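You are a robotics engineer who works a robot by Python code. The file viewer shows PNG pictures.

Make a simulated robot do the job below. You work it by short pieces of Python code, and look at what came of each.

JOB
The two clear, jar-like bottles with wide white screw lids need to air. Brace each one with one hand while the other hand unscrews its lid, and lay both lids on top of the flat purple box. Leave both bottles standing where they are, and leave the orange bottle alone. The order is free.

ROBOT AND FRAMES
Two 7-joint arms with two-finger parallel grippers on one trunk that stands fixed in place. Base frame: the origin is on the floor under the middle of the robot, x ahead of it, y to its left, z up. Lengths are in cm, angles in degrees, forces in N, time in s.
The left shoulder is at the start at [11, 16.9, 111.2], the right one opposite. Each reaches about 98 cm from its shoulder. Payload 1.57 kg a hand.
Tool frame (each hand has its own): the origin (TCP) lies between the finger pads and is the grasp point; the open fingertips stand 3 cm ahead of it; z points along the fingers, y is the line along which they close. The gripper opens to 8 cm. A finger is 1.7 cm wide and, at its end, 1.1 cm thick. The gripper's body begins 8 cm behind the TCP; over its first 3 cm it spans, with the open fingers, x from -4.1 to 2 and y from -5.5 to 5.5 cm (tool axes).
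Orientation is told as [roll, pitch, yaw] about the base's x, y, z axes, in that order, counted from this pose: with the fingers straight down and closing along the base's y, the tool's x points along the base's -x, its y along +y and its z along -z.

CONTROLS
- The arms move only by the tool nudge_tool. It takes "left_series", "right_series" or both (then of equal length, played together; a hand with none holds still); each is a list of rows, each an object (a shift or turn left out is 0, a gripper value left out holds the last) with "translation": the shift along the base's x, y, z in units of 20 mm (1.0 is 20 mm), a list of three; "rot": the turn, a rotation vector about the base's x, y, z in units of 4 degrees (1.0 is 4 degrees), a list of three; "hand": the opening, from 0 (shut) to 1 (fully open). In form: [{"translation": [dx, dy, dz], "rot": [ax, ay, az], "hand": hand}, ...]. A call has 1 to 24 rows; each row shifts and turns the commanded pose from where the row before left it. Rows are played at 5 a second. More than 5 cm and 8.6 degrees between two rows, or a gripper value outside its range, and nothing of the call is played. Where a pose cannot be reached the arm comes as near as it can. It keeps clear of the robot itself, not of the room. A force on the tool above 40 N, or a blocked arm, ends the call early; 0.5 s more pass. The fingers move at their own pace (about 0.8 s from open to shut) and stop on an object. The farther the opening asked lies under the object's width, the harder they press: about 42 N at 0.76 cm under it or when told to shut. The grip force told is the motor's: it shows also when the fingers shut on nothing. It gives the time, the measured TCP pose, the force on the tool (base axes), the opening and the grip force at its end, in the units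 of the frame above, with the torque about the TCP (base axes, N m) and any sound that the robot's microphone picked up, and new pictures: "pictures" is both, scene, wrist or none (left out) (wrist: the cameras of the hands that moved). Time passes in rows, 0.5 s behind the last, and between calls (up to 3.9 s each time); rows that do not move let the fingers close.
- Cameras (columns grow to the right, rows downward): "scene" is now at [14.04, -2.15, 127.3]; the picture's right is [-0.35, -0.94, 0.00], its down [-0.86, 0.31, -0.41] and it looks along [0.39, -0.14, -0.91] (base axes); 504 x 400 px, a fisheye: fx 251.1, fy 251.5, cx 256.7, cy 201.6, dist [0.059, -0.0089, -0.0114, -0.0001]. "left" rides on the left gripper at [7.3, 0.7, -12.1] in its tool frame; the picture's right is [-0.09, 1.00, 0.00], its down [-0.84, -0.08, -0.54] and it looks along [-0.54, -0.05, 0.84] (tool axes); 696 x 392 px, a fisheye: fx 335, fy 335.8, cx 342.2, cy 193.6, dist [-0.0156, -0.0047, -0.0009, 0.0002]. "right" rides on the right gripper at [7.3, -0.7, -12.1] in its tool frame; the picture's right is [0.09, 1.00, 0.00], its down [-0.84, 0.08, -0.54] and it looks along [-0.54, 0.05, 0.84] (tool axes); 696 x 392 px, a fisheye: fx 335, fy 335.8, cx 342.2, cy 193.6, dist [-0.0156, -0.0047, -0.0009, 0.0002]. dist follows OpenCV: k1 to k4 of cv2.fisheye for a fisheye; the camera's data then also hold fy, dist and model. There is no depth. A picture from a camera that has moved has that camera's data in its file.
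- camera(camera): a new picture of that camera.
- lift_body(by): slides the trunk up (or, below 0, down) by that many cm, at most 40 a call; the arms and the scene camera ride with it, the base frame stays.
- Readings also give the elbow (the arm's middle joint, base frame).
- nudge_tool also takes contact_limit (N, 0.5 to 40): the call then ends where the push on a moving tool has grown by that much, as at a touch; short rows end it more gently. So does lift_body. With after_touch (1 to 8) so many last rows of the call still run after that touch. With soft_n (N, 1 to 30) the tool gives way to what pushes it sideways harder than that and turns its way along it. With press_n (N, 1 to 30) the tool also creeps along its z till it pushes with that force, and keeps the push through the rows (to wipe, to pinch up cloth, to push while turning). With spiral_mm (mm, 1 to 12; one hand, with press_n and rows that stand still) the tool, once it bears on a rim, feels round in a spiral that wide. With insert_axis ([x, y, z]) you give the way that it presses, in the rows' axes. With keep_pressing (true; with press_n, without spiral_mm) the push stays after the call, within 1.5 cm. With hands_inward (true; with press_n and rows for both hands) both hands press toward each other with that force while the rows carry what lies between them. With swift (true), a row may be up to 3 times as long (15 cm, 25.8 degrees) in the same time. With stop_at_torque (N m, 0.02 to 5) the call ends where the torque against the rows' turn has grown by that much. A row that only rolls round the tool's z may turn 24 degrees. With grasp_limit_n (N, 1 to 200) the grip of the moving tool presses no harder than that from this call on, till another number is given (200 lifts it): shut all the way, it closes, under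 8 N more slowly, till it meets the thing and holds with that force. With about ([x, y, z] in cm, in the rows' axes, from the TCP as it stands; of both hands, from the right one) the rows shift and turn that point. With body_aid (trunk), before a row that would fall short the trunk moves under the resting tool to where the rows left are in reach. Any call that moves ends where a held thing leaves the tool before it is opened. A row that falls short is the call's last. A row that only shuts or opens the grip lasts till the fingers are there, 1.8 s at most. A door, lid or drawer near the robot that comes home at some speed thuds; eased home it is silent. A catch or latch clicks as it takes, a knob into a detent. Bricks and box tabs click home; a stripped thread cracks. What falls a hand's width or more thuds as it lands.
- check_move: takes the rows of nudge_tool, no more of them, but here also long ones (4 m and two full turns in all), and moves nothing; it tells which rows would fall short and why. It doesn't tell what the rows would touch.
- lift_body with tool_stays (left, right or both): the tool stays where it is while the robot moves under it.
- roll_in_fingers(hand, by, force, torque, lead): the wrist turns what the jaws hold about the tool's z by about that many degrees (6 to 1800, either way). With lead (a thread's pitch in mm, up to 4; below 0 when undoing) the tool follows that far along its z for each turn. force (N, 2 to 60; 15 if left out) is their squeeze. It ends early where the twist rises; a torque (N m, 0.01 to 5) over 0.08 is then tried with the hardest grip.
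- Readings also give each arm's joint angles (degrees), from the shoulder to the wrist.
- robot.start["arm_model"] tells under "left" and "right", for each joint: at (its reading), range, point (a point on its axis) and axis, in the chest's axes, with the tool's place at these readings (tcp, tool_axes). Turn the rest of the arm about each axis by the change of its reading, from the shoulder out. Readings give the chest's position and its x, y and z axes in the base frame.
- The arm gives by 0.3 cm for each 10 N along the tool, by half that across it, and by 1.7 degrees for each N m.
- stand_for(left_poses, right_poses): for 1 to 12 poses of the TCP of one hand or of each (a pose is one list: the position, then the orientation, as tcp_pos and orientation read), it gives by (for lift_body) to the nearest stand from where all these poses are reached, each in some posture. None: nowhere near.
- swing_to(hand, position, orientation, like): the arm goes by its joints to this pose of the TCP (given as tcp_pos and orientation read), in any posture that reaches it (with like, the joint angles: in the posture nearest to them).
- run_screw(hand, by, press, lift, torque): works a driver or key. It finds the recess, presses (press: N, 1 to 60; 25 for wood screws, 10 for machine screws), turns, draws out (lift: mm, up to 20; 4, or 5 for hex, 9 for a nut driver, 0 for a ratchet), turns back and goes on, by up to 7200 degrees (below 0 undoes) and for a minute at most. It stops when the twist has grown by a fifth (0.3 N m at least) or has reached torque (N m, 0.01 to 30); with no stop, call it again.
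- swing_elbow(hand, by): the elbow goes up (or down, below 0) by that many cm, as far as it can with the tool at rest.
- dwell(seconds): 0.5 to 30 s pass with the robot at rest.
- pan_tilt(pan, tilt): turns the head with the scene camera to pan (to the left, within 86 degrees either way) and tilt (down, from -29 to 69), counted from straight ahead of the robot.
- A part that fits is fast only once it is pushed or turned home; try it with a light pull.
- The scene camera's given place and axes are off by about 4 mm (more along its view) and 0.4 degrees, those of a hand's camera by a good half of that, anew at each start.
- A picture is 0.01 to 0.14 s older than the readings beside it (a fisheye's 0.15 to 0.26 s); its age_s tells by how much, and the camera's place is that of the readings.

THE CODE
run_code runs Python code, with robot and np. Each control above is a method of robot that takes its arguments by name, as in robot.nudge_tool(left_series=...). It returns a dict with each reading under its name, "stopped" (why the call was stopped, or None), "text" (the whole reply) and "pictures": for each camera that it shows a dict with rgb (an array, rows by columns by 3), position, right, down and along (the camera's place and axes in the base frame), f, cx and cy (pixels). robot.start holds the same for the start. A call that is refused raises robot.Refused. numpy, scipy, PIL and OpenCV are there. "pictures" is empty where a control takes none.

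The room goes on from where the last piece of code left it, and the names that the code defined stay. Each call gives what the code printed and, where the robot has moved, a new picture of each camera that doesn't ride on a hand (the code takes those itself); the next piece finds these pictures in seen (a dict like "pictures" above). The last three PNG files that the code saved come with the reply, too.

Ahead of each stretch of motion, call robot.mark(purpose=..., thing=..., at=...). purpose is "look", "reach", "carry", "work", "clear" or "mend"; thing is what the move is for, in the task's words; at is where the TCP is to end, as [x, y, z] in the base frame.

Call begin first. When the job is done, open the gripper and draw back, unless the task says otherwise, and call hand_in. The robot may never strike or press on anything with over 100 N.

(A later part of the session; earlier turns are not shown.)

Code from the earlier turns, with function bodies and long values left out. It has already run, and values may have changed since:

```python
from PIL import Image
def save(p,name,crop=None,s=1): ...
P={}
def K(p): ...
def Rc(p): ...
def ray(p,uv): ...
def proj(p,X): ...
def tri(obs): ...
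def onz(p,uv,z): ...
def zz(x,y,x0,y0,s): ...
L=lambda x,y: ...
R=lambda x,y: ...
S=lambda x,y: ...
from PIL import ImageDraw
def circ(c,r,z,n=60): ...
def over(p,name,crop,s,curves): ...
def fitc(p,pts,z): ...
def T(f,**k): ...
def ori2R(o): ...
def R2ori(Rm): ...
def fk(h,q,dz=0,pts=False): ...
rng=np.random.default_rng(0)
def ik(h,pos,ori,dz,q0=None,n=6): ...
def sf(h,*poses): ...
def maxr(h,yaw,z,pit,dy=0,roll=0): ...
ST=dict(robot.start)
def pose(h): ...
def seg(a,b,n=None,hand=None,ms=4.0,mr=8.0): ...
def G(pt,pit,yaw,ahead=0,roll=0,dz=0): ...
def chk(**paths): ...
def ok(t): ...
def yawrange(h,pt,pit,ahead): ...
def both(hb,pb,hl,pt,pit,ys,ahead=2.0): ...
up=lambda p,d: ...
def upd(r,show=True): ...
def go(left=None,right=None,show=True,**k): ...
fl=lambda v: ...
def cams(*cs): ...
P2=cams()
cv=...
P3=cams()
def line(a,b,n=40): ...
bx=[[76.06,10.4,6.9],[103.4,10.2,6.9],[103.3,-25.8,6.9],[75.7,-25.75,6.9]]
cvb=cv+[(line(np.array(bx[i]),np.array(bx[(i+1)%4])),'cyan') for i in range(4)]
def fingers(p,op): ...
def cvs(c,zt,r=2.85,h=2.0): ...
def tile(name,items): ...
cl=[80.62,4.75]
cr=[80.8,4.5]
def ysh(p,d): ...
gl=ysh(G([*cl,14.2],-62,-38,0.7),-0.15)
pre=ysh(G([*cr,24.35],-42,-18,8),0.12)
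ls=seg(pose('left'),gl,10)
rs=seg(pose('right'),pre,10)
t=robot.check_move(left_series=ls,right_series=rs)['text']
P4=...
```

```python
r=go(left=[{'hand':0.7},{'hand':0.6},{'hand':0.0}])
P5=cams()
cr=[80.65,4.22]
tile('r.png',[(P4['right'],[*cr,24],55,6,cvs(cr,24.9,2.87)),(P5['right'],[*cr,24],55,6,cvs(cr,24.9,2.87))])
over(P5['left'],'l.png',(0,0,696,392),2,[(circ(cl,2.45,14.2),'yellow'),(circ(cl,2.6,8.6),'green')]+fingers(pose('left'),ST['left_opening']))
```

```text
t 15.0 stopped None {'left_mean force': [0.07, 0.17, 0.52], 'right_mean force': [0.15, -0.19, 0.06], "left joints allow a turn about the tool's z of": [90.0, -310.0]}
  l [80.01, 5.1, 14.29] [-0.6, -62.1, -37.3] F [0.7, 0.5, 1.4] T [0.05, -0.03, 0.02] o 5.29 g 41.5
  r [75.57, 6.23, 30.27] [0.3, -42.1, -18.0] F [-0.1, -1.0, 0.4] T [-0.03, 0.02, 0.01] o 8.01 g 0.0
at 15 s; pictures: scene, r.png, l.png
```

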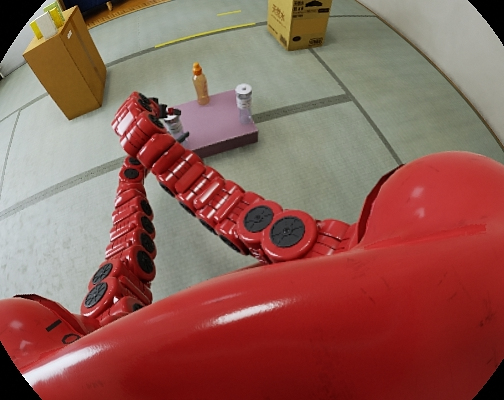

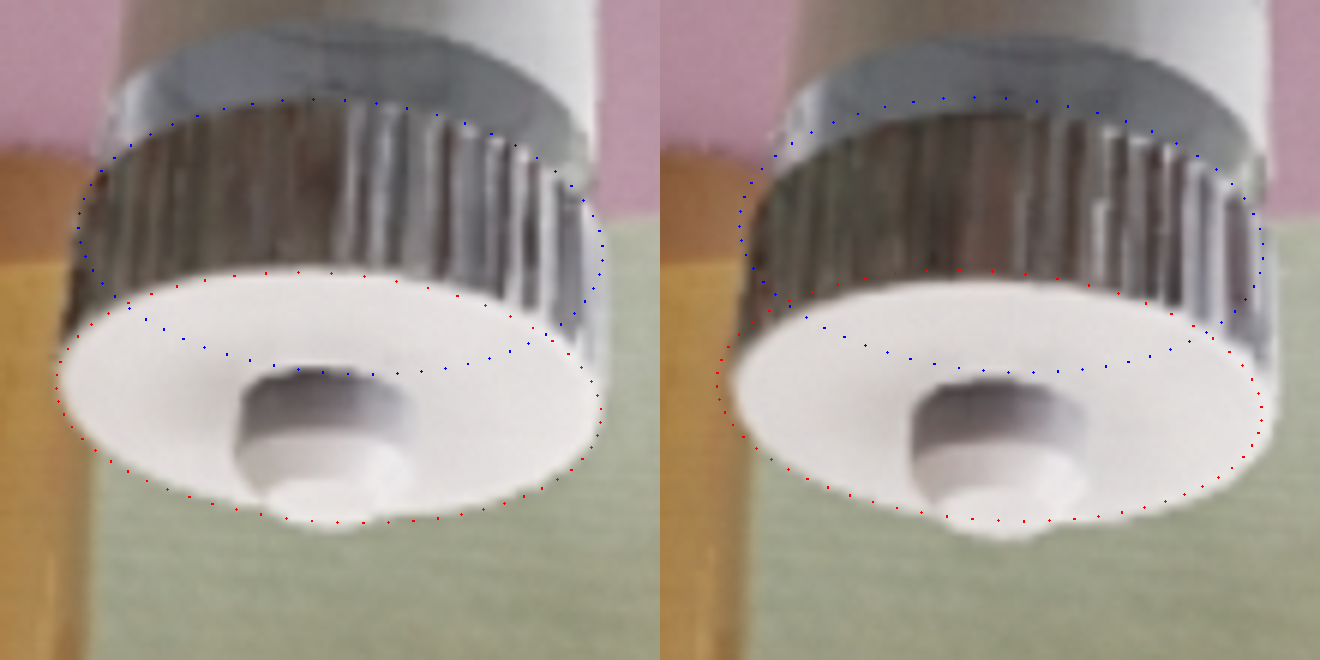

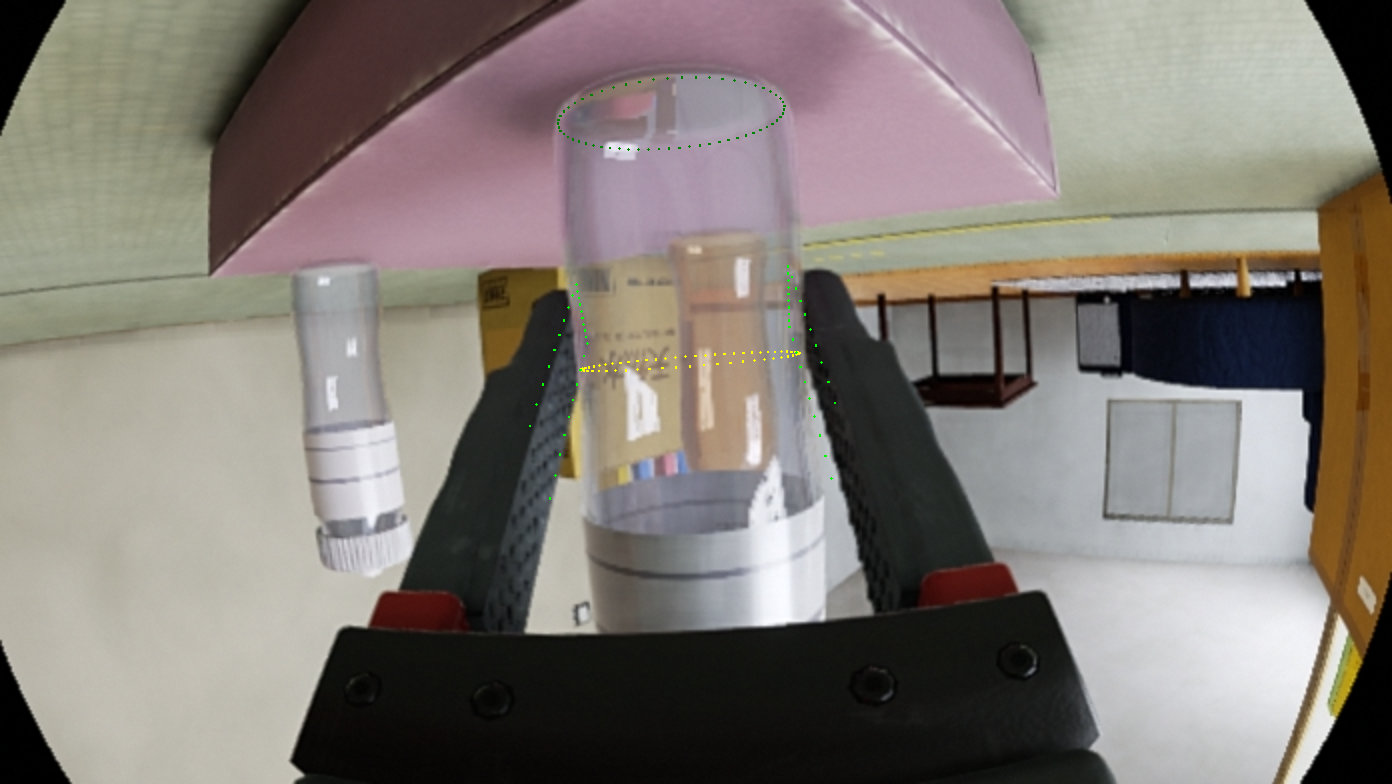

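```python
from scipy.ndimage import map_coordinates, gaussian_filter
from scipy.optimize import minimize
def fitlid(p,c0,r=2.9,h=2.0,span=0.4):
    g=gaussian_filter(np.asarray(p['rgb'],float),(0.7,0.7,0))
    def edge(X):
        uv=proj(p,X); t=np.gradient(uv,axis=0); n=np.stack([t[:,1],-t[:,0]],1); n/=np.linalg.norm(n,axis=1)[:,None]+1e-9
        s=lambda w:np.stack([map_coordinates(g[...,k],w[:,::-1].T,order=1,mode='nearest') for k in range(3)],1)
        return np.sqrt(np.linalg.norm(s(uv+.8*n)-s(uv-.8*n),axis=1)).sum()
    def score(q):
        v=p['position'][:2]-q[:2]; a=np.arctan2(v[1],v[0]); b=np.arccos(r/np.linalg.norm(v))
        t=a+np.linspace(-b,b,40); S_=edge(circ(q,r-.03,q[2],80))+edge(np.stack([q[0]+r*np.cos(t),q[1]+r*np.sin(t),np.full(40,q[2]-h)],1))
        for e in (a-b,a+b):
            xy=q[:2]+r*np.array([np.cos(e),np.sin(e)]); S_+=edge(line(np.r_[xy,q[2]],np.r_[xy,q[2]-h],15))
        return -S_
    best=None
    for k in range(6):
        s=np.array(c0,float)+(rng.uniform(-span,span,3) if k else 0)
        m=minimize(score,s,method='Nelder-Mead',options=dict(initial_simplex=np.vstack([s,s+.15*np.eye(3)]),xatol=.005,fatol=.05))
        if best is None or m.fun<best.fun: best=m
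    return best.x.round(2)
q=fitlid(P5['right'],[80.85,4.3,24.95]); print(q,fitlid(P4['right'],[80.65,4.2,24.9]),fitlid(P3['right'],[80.8,4.5,24.95]))
CL=np.array([80.9,4.43,24.3])
if np.linalg.norm(q-[80.85,4.3,24.95])<0.35:
    g=G(CL,-42,-18,2.0)
    robot.mark(purpose='reach',thing='white lid of the left clear bottle',at=fl(g[0]))
    r=go(right=seg(pose('right'),g,5,hand=0.9))
    P6=cams('right')
    over(P6['right'],'r.png',(220,60,480,260),5,cvs(q,q[2],2.9)+fingers(pose('right'),ST['right_opening']+.3))
```

```text
[80.87  4.34 24.88] [80.75  4.22 24.79] [80.97  4.56 24.82]
t 16.5 stopped None {"right joints allow a turn about the tool's z of": [120.0, -240.0]}
  l [80.09, 5.23, 14.33] [-0.6, -61.9, -37.0] F [-0.8, -0.3, 3.1] T [0.04, 0.0, 0.0] o 5.29 g 41.6
  r [79.8, 4.64, 25.85] [-0.3, -41.8, -18.0] F [0.1, 0.3, 0.6] T [-0.03, 0.04, 0.03] o 7.18 g 0.0
at 16 s; pictures: scene, r.png
```

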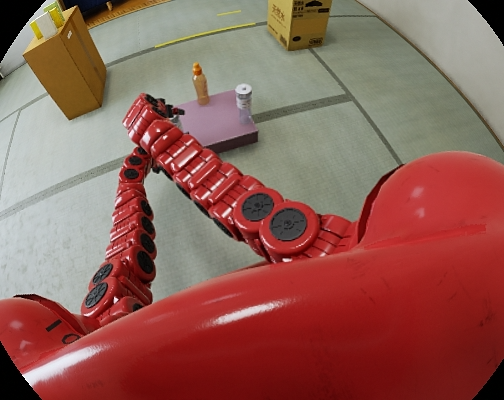

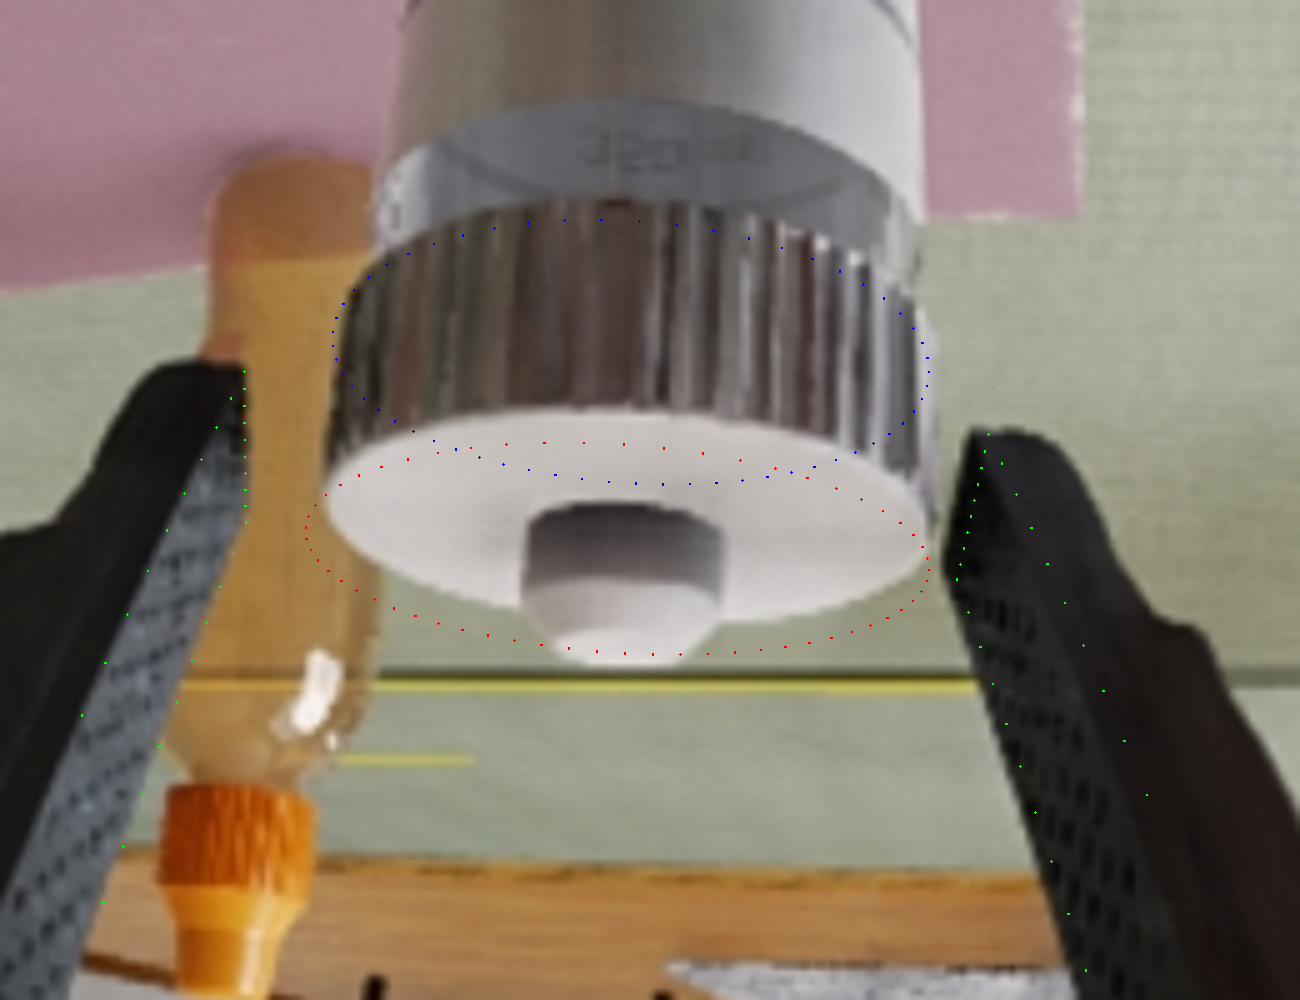

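```python
print(fitlid(P6['right'],[80.87,4.4,24.6],h=1.9))
P6=cams('right')
q=fitlid(P6['right'],[80.87,4.4,24.6],h=1.9); print(q,P6['right']['position'])
def tcp_from_cam(h,p):
    sg=1 if h=='left' else -1
    p0=P[h]; t0=np.array(robot.start[h+'_tcp_pos']); Rt=ori2R(robot.start[h+'_orientation'])
    Rrel=Rt.T@Rc(p0); trel=Rt.T@(p0['position']-t0)
    Rn=Rc(p)@Rrel.T; return p['position']-Rn@trel,Rn
tp=tcp_from_cam('right',P6['right']); print(tp[0],R2ori(tp[1]),tp[1].T@(q-[0,0,.6]-tp[0]))
over(P6['right'],'r.png',(220,60,480,260),4,cvs(q,q[2],2.9,1.9)+fingers(tp,ST['right_opening']+.3))
```

```text
[80.99  4.37 24.5 ]
[80.98  4.38 24.51] [66.62  8.25 29.94]
[79.6895285   4.67041255 25.83419576] [ -0.34953032 -41.96181781 -17.92250895] [0.30723536 0.134926   2.31087986]
at 16 s; pictures: r.png
```

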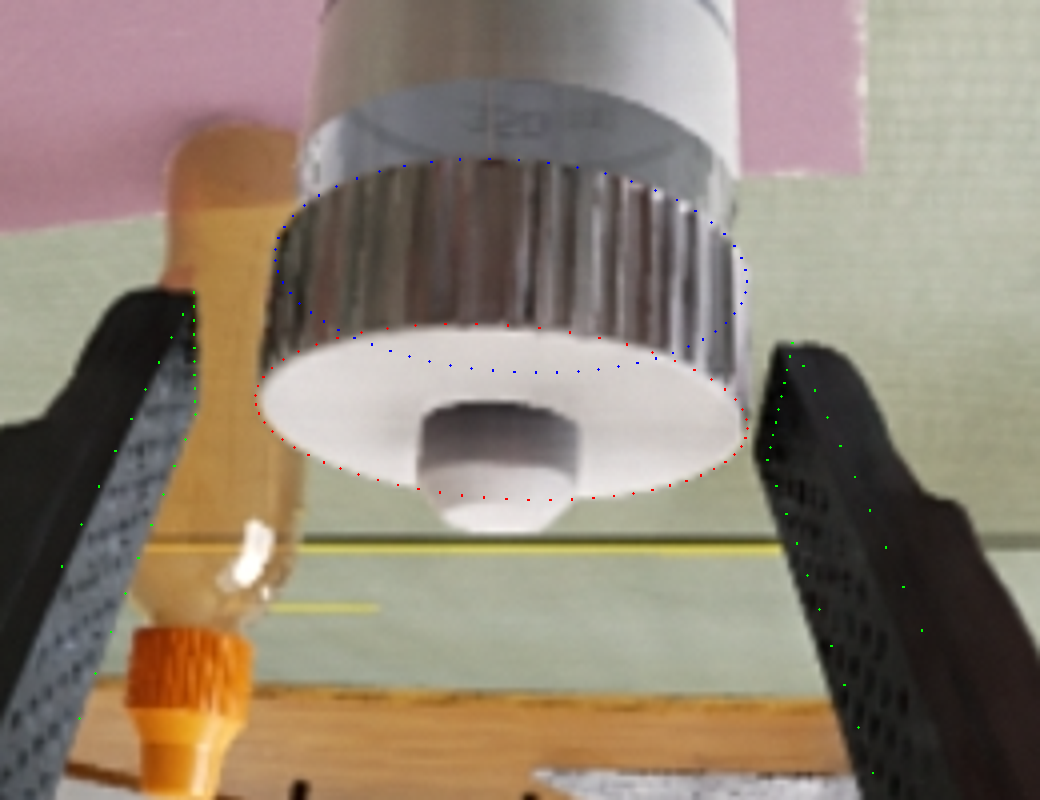

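```python
CL=np.array([81.01,4.47,23.95])
g=G(CL,-42,-18,2.0)
rows=seg(tp,g,2)+[{'hand':0.75},{'hand':0.0},{},{}]
r=go(right=rows)
P7=cams('right','left')
def lidview(h,p,c0,name='r.png'):
    q=fitlid(p,c0,h=1.9); tp=tcp_from_cam(h,p)
    print('lid',q,'tcp',tp[0].round(2),R2ori(tp[1]).round(1),'in tool',(tp[1].T@(q-[0,0,.6]-tp[0])).round(2))
    if name: over(p,name,(200,20,500,240),3,cvs(q,q[2],2.9,1.9))
    return q,tp
q,tp=lidview('right',P7['right'],CL+[0,0,.6])
```

```text
t 18.4 stopped None {'left_mean force': [-0.36, -0.05, 2.85], 'right_mean force': [0.0, 0.55, 0.24], "right joints allow a turn about the tool's z of": [120.0, -240.0]}
  l [80.11, 5.19, 14.34] [-0.5, -62.0, -37.3] F [-0.5, -1.2, 3.3] T [0.1, 0.0, 0.0] o 5.29 g 41.8
  r [79.75, 4.97, 25.35] [0.3, -41.8, -18.5] F [-0.2, 1.7, -0.7] T [0.06, -0.01, 0.02] o 5.54 g 41.8
lid [80.99  4.4  24.75] tcp [79.81  4.85 25.39] [  0.4 -41.9 -18.3] in tool [-0.11 -0.07  1.76]
at 18 s; pictures: scene, r.png
```

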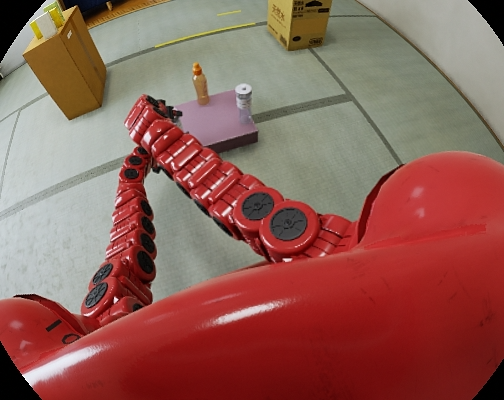

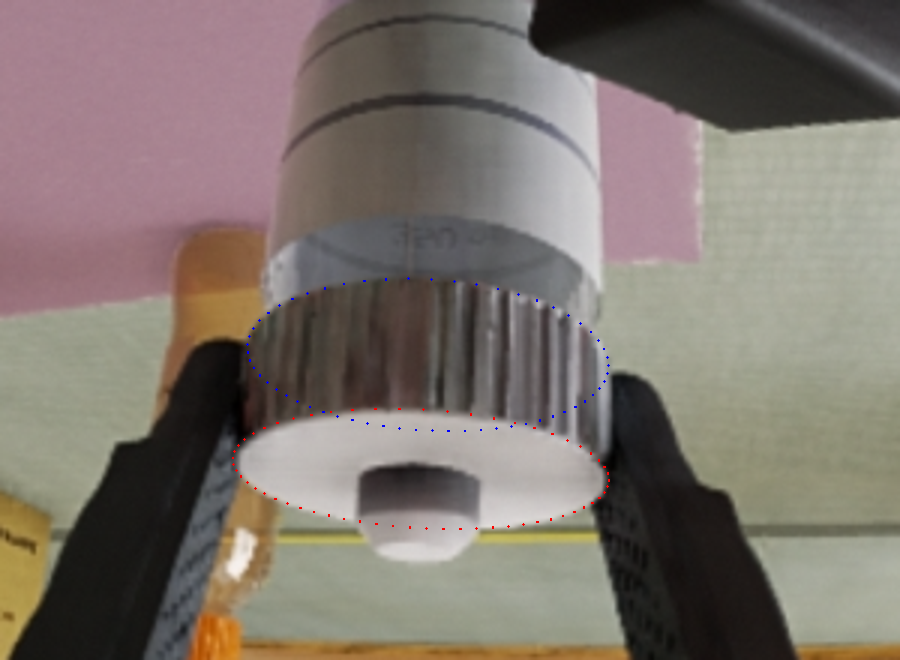

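```python
CL=np.array([81.0,4.47,23.95])
def turn(deg,n,rise=0.0,hand=None):
    rows=[{'rot':[0,0,deg/n/4],'translation':[0,0,rise/n/2]} for i in range(n)]
    if hand is not None:
        for r in rows: r['hand']=hand
    return rows
robot.mark(purpose='work',thing='white lid of the left clear bottle',at=fl(G(CL,-42,54,2.0)[0]))
r=go(right=turn(24,6,0.02),about=list(map(float,CL-tp[0])),contact_limit=25)
P8=cams('right','left')
q,tp=lidview('right',P8['right'],CL+[0,0,.7])
Image.fromarray(np.hstack([P7['left']['rgb'][:,200:500],P8['left']['rgb'][:,200:500]]).astype(np.uint8)).resize((1200,784),Image.BICUBIC).save('l.png')
```

```text
t 20.1 stopped None {"right joints allow a turn about the tool's z of": [150.0, -180.0]}
  l [80.13, 4.91, 14.2] [0.1, -61.7, -37.6] F [1.7, -2.9, 4.4] T [0.12, 0.19, 0.16] o 5.27 g 42.1
  r [79.7, 4.51, 25.32] [0.3, -42.6, 5.2] F [-0.7, 2.2, 1.6] T [0.0, -0.13, -0.17] o 5.54 g 41.7
lid [80.75  4.56 24.81] tcp [79.54  4.51 25.42] [  0.2 -42.5   5.4] in tool [-0.07 -0.07  1.71]
at 20 s; pictures: scene, r.png, l.png
```

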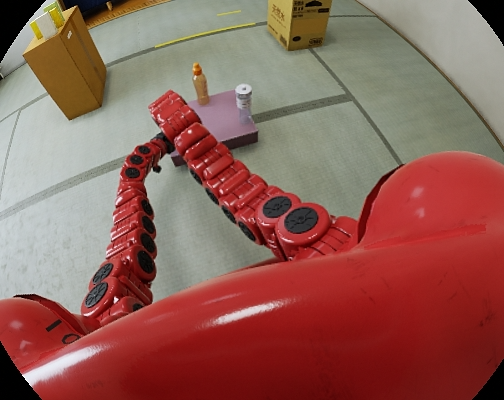

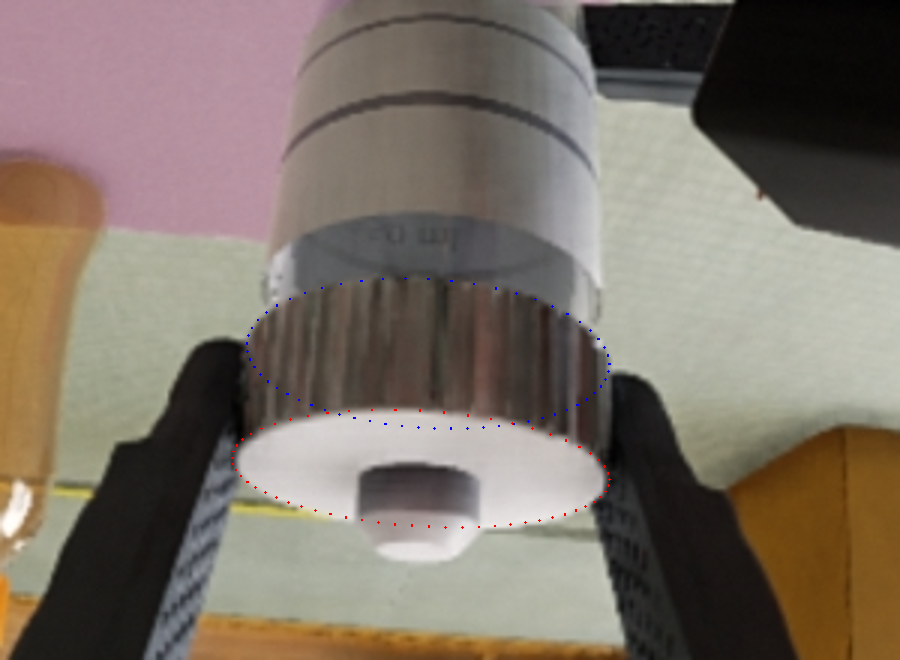

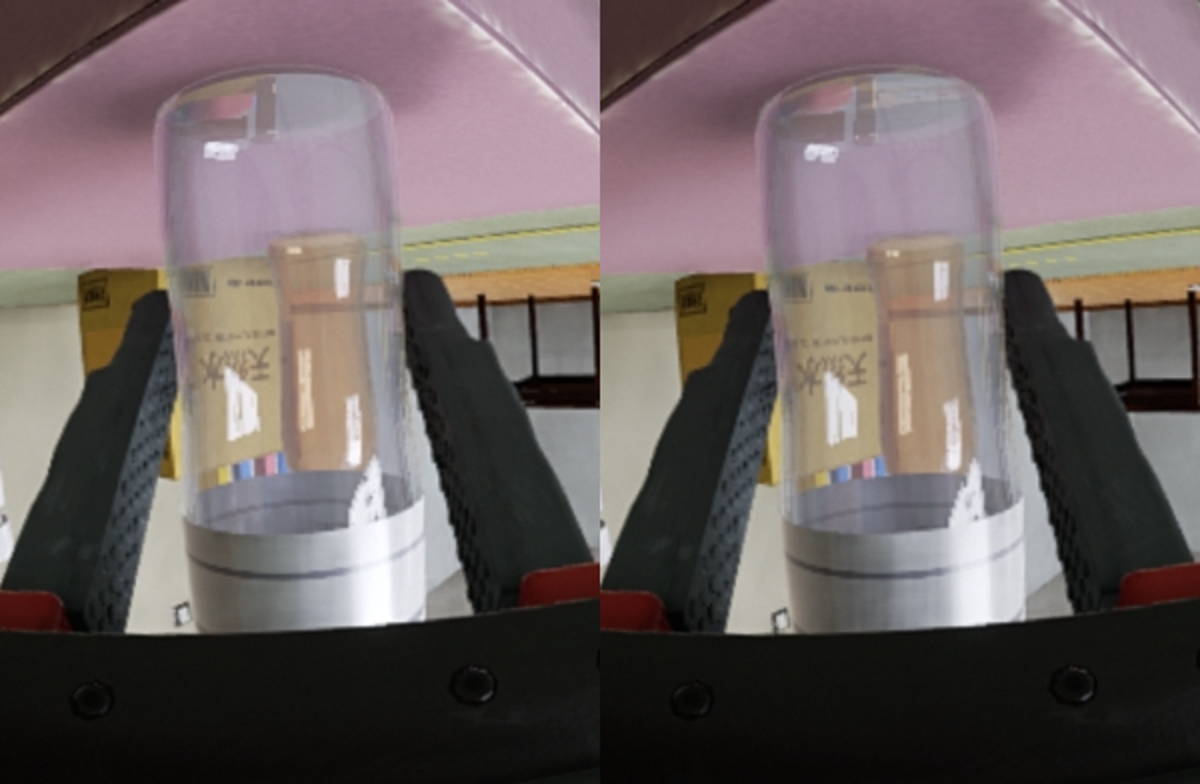

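```python
LT=np.array([-0.07,0.0,1.75])  # lid axis point in the tool frame
r=go(right=turn(51,7,0.05),about=list(map(float,tp[1]@LT)),contact_limit=25)
P8=cams('right','left')
q,tp=lidview('right',P8['right'],tp[0]+tp[1]@LT+[0,0,.6])
```

```text
t 22.1 stopped None {"right joints allow a turn about the tool's z of": [240.0, -110.0]}
  l [80.11, 4.87, 14.25] [1.1, -61.8, -38.8] F [0.7, -4.8, 4.4] T [0.31, -0.15, 0.03] o 5.27 g 41.7
  r [80.14, 3.66, 25.34] [1.1, -42.3, 56.3] F [-1.0, 5.6, 0.8] T [0.23, 0.17, -0.05] o 5.54 g 41.7
lid [80.84  4.59 25.01] tcp [80.16  3.64 25.61] [  1.1 -42.4  56.3] in tool [-0.06 -0.07  1.68]
at 22 s; pictures: scene, r.png
```

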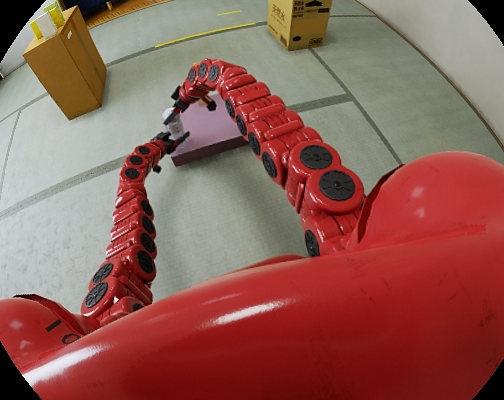

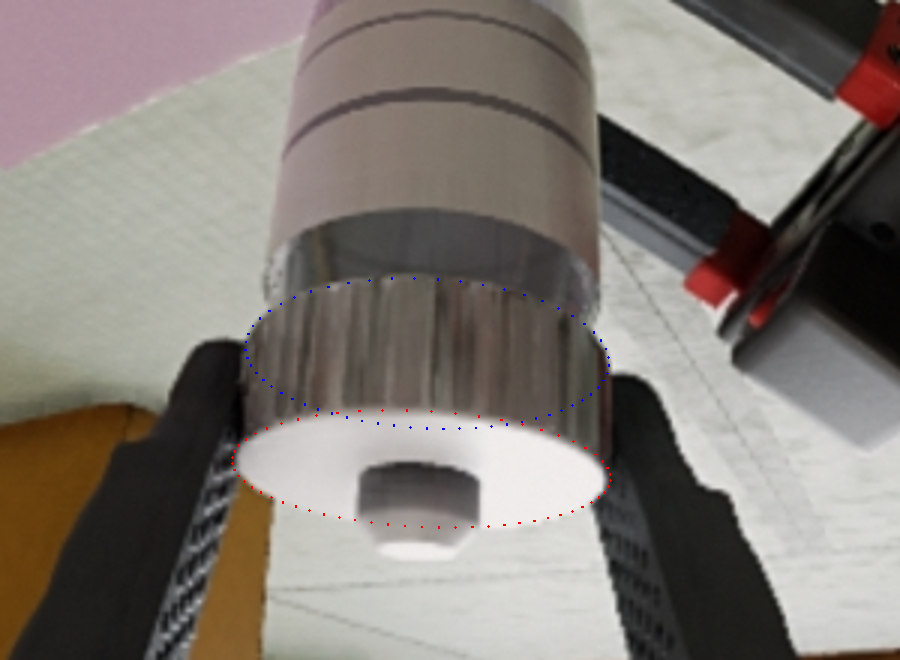

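```python
LT=np.array([-0.06,0.0,1.58])
def gap(p,cols):
    g=np.asarray(p['rgb'],float)[20:200,cols[0]:cols[1]].mean((1,2)); return g
def stroke(h,deg,n,pull=0.25,lead=0.4,fix=(0,0,0),op=0.92,first=False):
    Rm=pose(h)[1]; rise=lead*deg/360
    back=turn(-deg,n,0 if first else -pull)
    for b in back: b['translation']=[b['translation'][i]+fix[i]/n/2 for i in range(3)]
    fw=turn(deg,n,rise)
    for b in fw[-3:]: b['translation'][2]+=pull/3/2
    rows=[{'hand':op}]+back+[{'hand':0.0}]+fw+[{},{}]
    return go(**{h:rows},about=list(map(float,Rm@LT)))
hist=[P7['right'],P8['right']]
def strip(name='g.png'):
    Image.fromarray(np.hstack([p['rgb'][30:215,270:415] for p in hist[-4:]]).astype(np.uint8)).resize((145*min(4,len(hist))*3,555),Image.BICUBIC).save(name)
r=stroke('right',75,9,fix=(-0.05,0.15,0.05),first=True)
hist.append(cams('right')['right']); q,tp=lidview('right',hist[-1],q,None); strip()
```

```text
t 29.9 stopped None {'left_mean force': [3.04, -1.63, 3.17], 'right_mean force': [-3.29, 1.5, -2.13], "right joints allow a turn about the tool's z of": [240.0, -110.0]}
  l [80.2, 5.1, 14.35] [0.1, -61.6, -37.8] F [3.7, -2.0, 3.3] T [0.17, 0.14, 0.08] o 5.27 g 41.1
  r [80.18, 3.84, 25.73] [0.6, -41.8, 56.9] F [-3.1, 1.9, -3.1] T [-0.07, 0.17, 0.01] o 5.55 g 42.1
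lid [80.85  4.97 24.95] tcp [80.02  3.84 25.79] [  0.5 -41.9  56.8] in tool [-0.08 -0.09  2.  ]
at 30 s; pictures: scene, g.png
```

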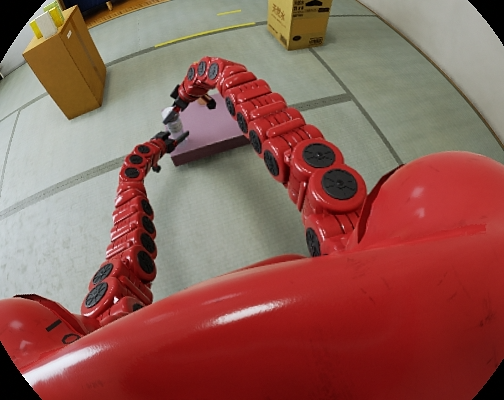

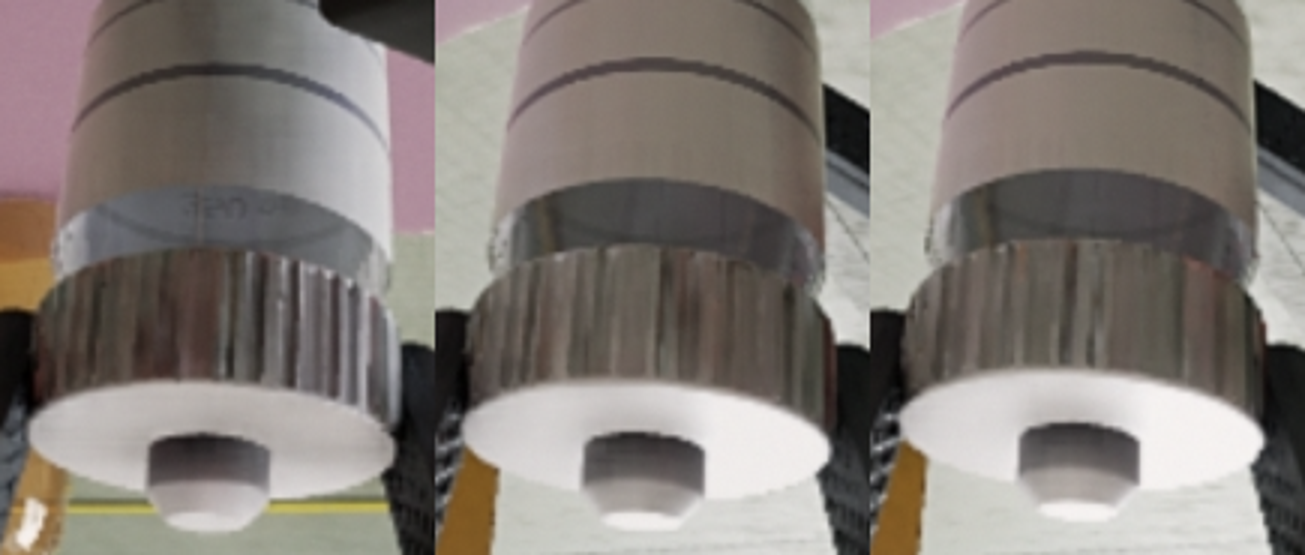

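```python
total=150
def strokes(h,k,deg,n,want=1.85,pull=0.3):
    global q,tp,total
    for i in range(k):
        e=tp[1].T@(q-[0,0,.6]-tp[0])
        dz=float(np.clip((tp[1]@(e-[-0.05,e[1],want]))[2]*0.6,-.15,.15))
        F=np.array(ST[h+'_mean force']) if h+'_mean force' in ST else np.zeros(3)
        r=stroke(h,deg,n,pull=pull,lead=0.33,fix=(0.012*F[0],0.012*F[1],dz)); total+=deg
        hist.append(cams(h)[h]); q,tp=lidview(h,hist[-1],q,None); print('total',total)
        e=tp[1].T@(q-[0,0,.6]-tp[0])
        if r['stopped'] or any('reach' in kk for kk in r) or r[h+'_mean force'][2]>-1.2 or abs(e[2]-want)>0.45 or np.linalg.norm(r[h+'_mean force'])>12: break
    strip()
strokes('right',3,75,9)
```

```text
t 37.5 stopped None {'left_mean force': [0.12, -2.2, 14.54], 'right_mean force': [-0.49, 1.43, -6.8], "right joints allow a turn about the tool's z of": [240.0, -110.0]}
  l [80.17, 4.92, 14.26] [0.2, -62.0, -38.0] F [-0.8, -2.3, 15.5] T [0.15, 0.01, -0.01] o 5.22 g 40.9
  r [80.23, 3.85, 25.5] [0.4, -41.6, 57.0] F [-0.5, 1.7, -9.6] T [-0.23, 0.19, -0.01] o 5.54 g 42.4
lid [80.69  4.88 25.05] tcp [79.88  3.8  25.54] [  0.3 -41.8  57. ] in tool [-0.27 -0.1   1.71]
total 225
t 44.9 stopped None {'left_mean force': [1.16, -2.11, 21.19], 'right_mean force': [-0.12, 2.67, -0.42], "right joints allow a turn about the tool's z of": [240.0, -110.0]}
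  l [80.23, 5.11, 14.01] [-0.1, -62.5, -37.6] F [4.3, -2.3, 18.8] T [-0.17, -0.02, -0.04] o 5.27 g 40.6
  r [80.28, 3.76, 25.78] [0.7, -42.1, 56.6] F [-0.5, 1.1, 0.1] T [0.05, 0.0, 0.05] o 5.55 g 41.6
lid [80.9   4.92 25.2 ] tcp [80.08  3.81 26.02] [  0.4 -42.2  56.7] in tool [-0.06 -0.09  1.98]
total 300
at 45 s; pictures: scene, g.png
```

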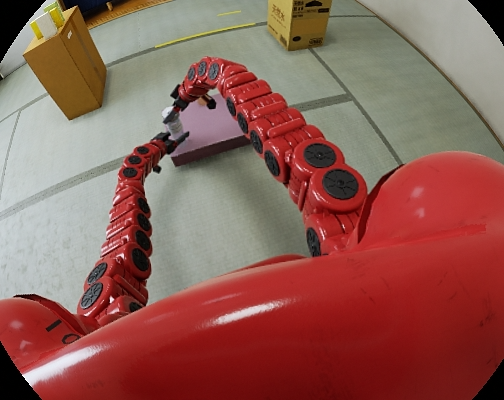

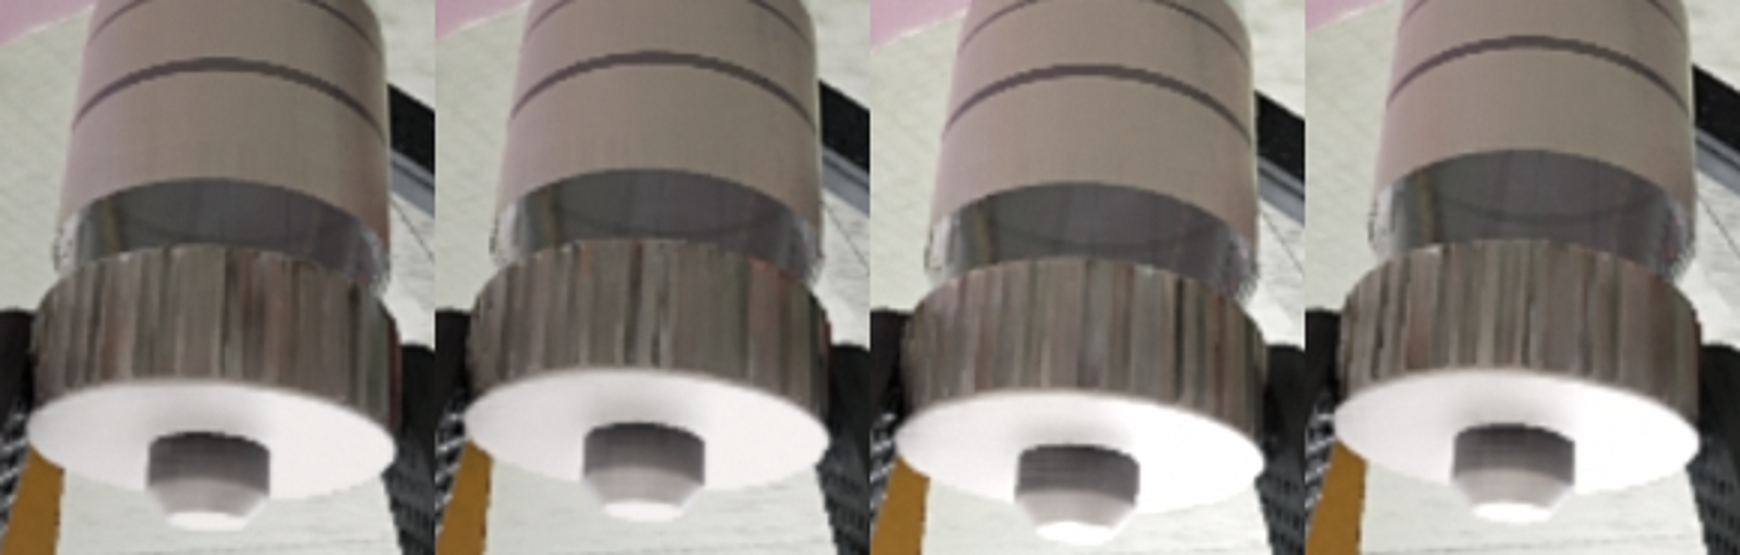

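```python
print(ST['trunk travel left (down, up)'],ST['chest position'],ST['left_joint angles'],ST['left_elbow'])
LTr=tp[1].T@(q-[0,0,1.9]-tp[0]); print(LTr)   # lid underside centre in tool frame
robot.mark(purpose='carry',thing='white lid of the left clear bottle',at=[82.0,-12.5,10.5])
r=go(right=[{'translation':[0,0,0.15]}]*2+[{'translation':[0,0,0.25]}]*5,contact_limit=8)
P9=cams()
save(P9['right'],'r.png',s=2); save(P9['left'],'l.png',s=1.5)
```

```text
[0.2, 89.2] [0.09, 0.01, 59.77] [22.1, 16.9, -11.2, 5.3, 50.3, -12.5, -79.3] [44.1, 19.98, 31.37]
[ 0.81347791 -0.09930062  2.93829618]
t 47.5 stopped None {"right joints allow a turn about the tool's z of": [240.0, -110.0]}
  l [80.2, 5.14, 14.0] [-0.4, -62.5, -37.5] F [-0.7, -0.2, 22.5] T [-0.19, 0.07, -0.02] o 5.27 g 41.0
  r [80.22, 3.78, 29.08] [0.3, -42.1, 56.6] F [0.5, 0.6, -0.4] T [0.01, -0.03, 0.0] o 5.55 g 41.6
at 47 s; pictures: scene, r.png, l.png
```

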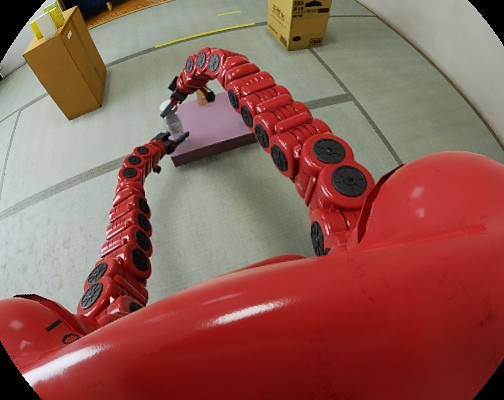

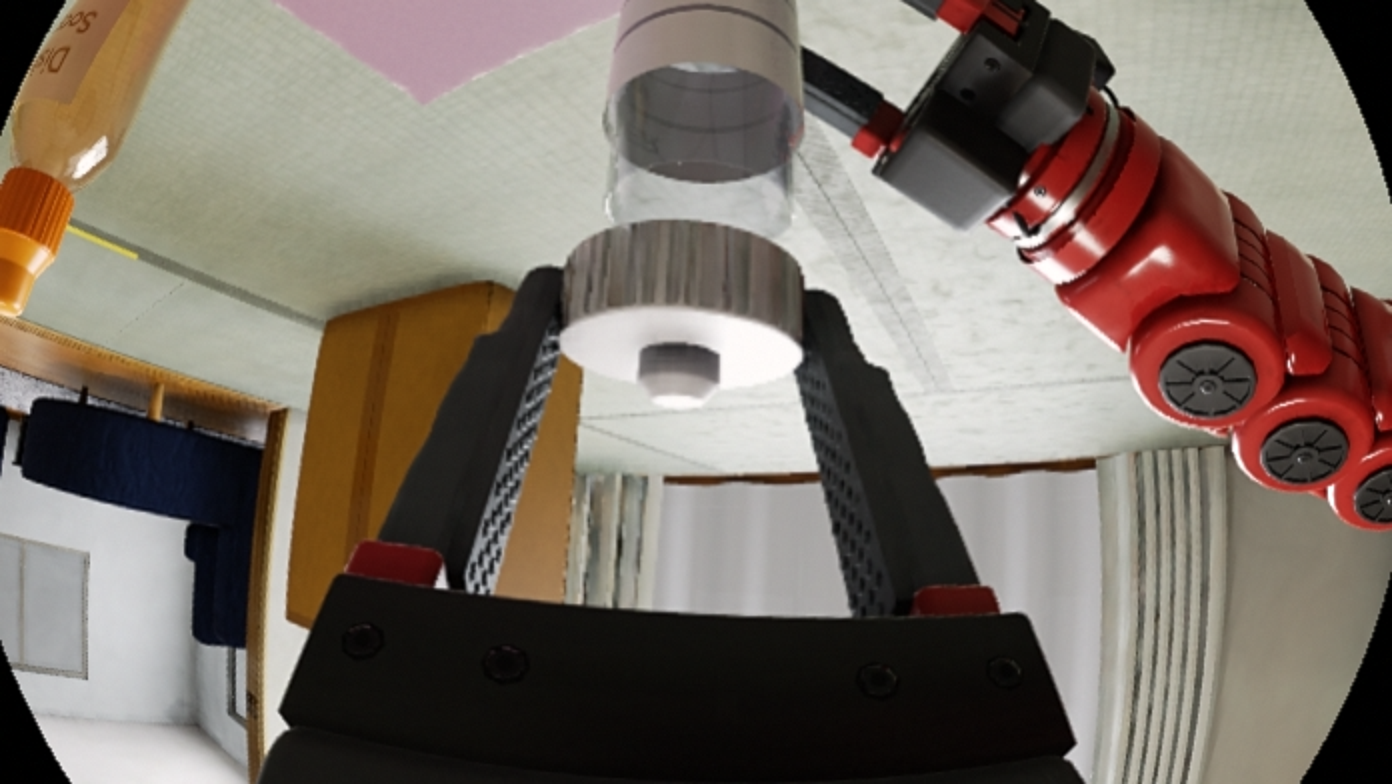

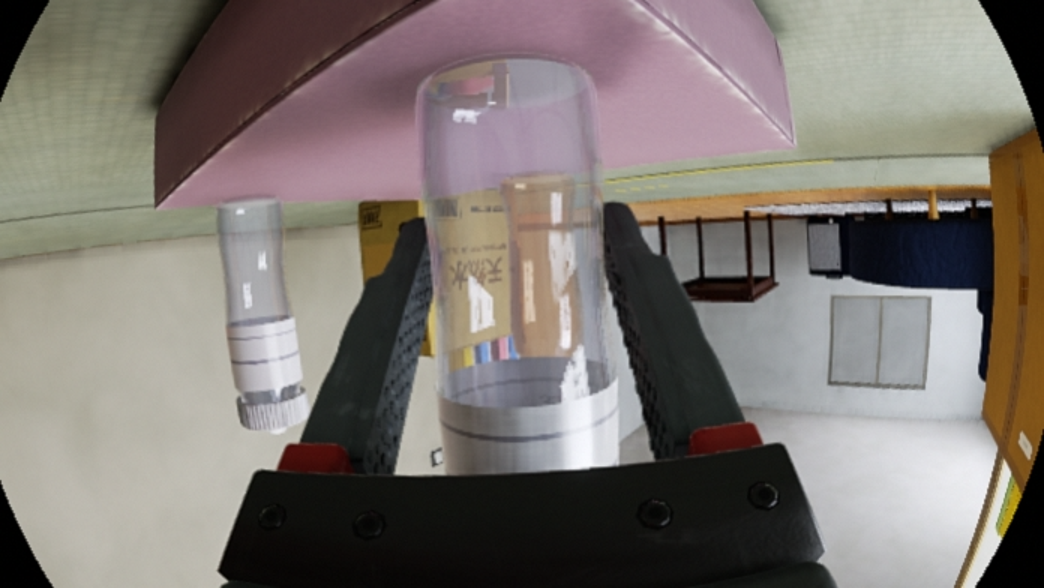

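```python
def lidpose(xyz,pit,yaw,LTr):
    Rm=ori2R([0,pit,yaw]); return np.array(xyz,float)-Rm@LTr,Rm
def path(h,wps,start=None):
    a=start or pose(h); rows=[]
    for b,n in wps: rows+=seg(a,b,n); a=b
    return rows
LTr=np.array([0.81,0,2.94])
rs=path('right',[(lidpose([81.3,-2.5,26.5],-42,36,LTr),4),(lidpose([82.2,-8.5,23],-42,18,LTr),3),(lidpose([83,-12,17],-42,7,LTr),3),(lidpose([83.3,-12.8,12],-42,4,LTr),3),(lidpose([83.3,-12.8,9.5],-42,4,LTr),3)])
lw=G([72.5,9.5,24],-62,-40)
ls=[{'translation':[0,0,0.17]},{},{'hand':1.0},{},{},{},{}]+path('left',[(G([77.2,7.4,16.3],-62,-38),3),(G([73.8,9.7,19.5],-62,-38),3),(lw,3)])
t=robot.check_move(left_series=ls+[{}]*2,right_series=rs+[{'translation':[0,0,-.6]}]*2)['text']; print(t,len(ls),len(rs))
if ok(t):
    r=go(left=ls,right=rs)
    P10=cams()
    save(P10['right'],'r.png',s=1.5); save(P10['left'],'l.png',s=2)
```

```text
every row is in reach 16 16
t 51.8 stopped None {"left joints allow a turn about the tool's z of": [130.0, -240.0], "right joints allow a turn about the tool's z of": [220.0, -200.0]}
  l [72.45, 9.56, 24.64] [0.2, -61.4, -40.2] F [0.4, -0.7, -0.6] T [0.01, -0.02, -0.01] o 8.03 g 0.0
  r [81.84, -12.88, 12.28] [-0.3, -41.9, 4.6] F [-0.4, 0.2, -0.2] T [-0.02, -0.02, 0.02] o 5.55 g 42.0
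at 52 s; pictures: scene, r.png, l.png
```

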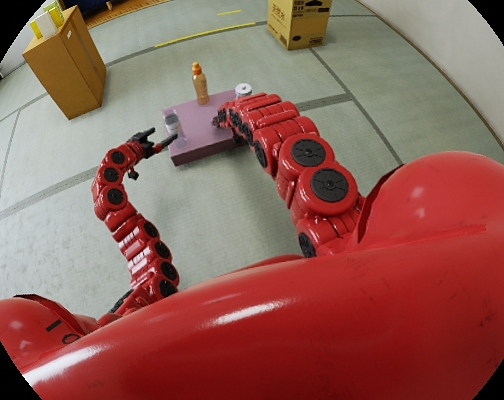

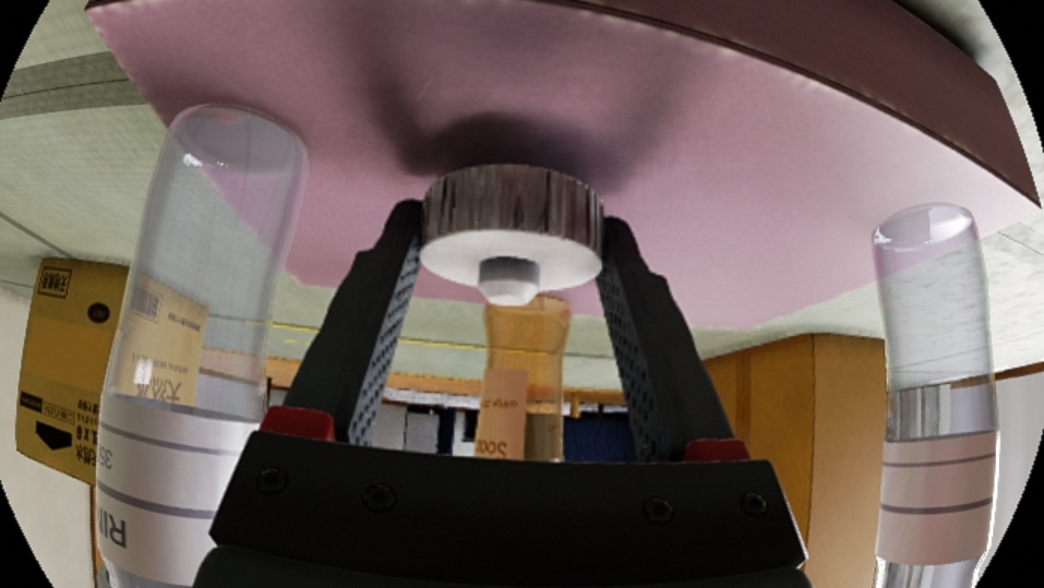

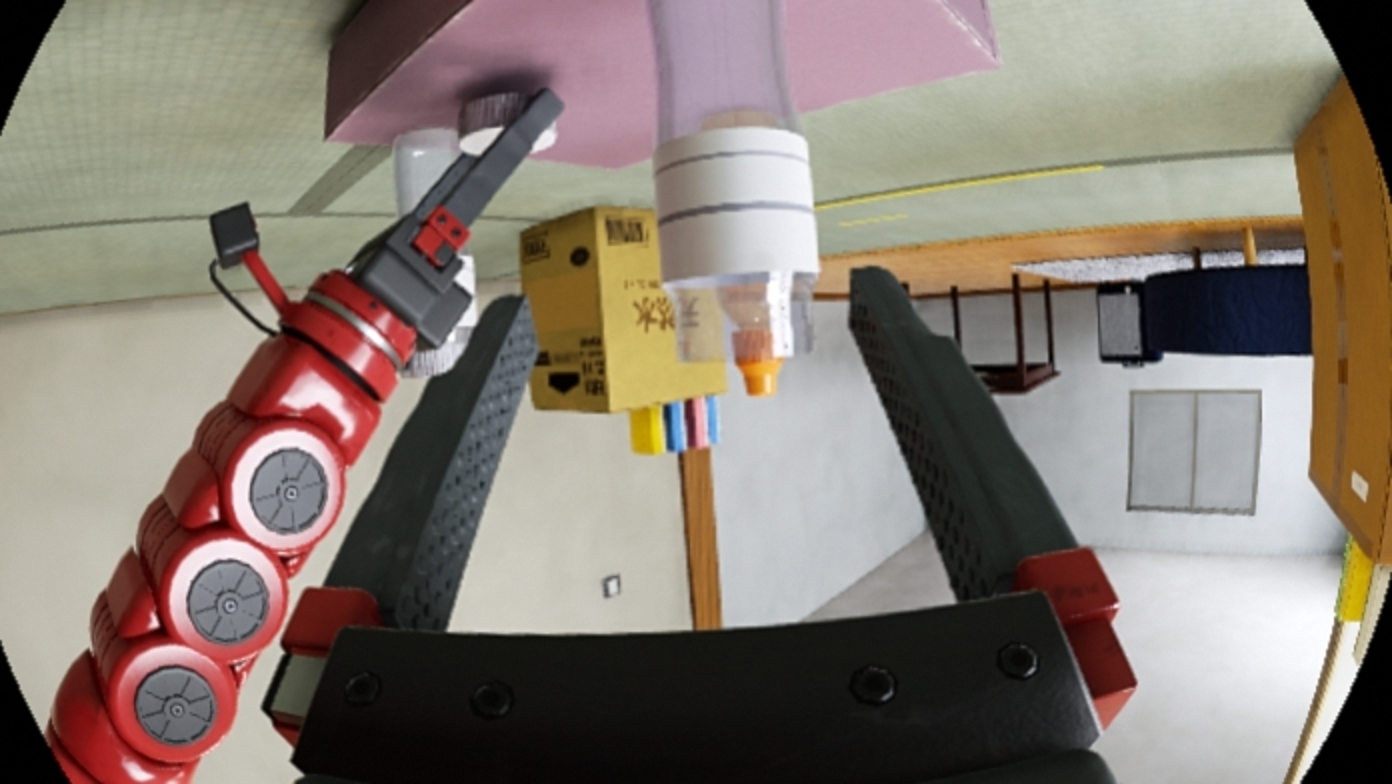

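```python
r=go(right=[{'translation':[0,0,-0.2]}]*2+[{'translation':[0,0,-0.1]}]*11,contact_limit=3)
print(r['text'][:200])
P11=cams('right','left')
save(P11['right'],'r.png',(180,40,500,240),3); save(P11['left'],'l.png',(190,10,330,100),7)
```

```text
t 54.0 stopped stopped in row 8 (right hand): the force on the tool changed by as much as was asked; the commanded pose now lies on the row's line, as far along as the tool got {"right joints allow a turn about the tool's z of": [200.0, -190.0], 'stopped in row 8 (right hand)': "the force on the tool changed by as much as was asked; the commanded pose now lies on the row's line, as far along as the tool got"}
  l [72.44, 9.56, 24.62] [0.1, -61.4, -40.1] F [0.4, -1.2, -0.6] T [-0.06, 0.02, -0.01] o 8.03 g 0.0
  r [82.02, -12.83, 10.9] [0.0, -41.9, 4.5] F [-1.3, 0.6, 4.3] T [0.07, 0.0, 0.05] o 5.55 g 42.0
time_s: 54.0
left_tcp_pos: [72.44, 9.56, 24.62]
left_orientation: [0.1, -61.4, -40.1]
left_force: [0.4, -1.2, -0.6]
left_ft_torque: [-0.06, 0.02, -0.01]
left_opening: 8.03
left_grasp_force: 0.0
left_j
at 54 s; pictures: scene, r.png, l.png
```

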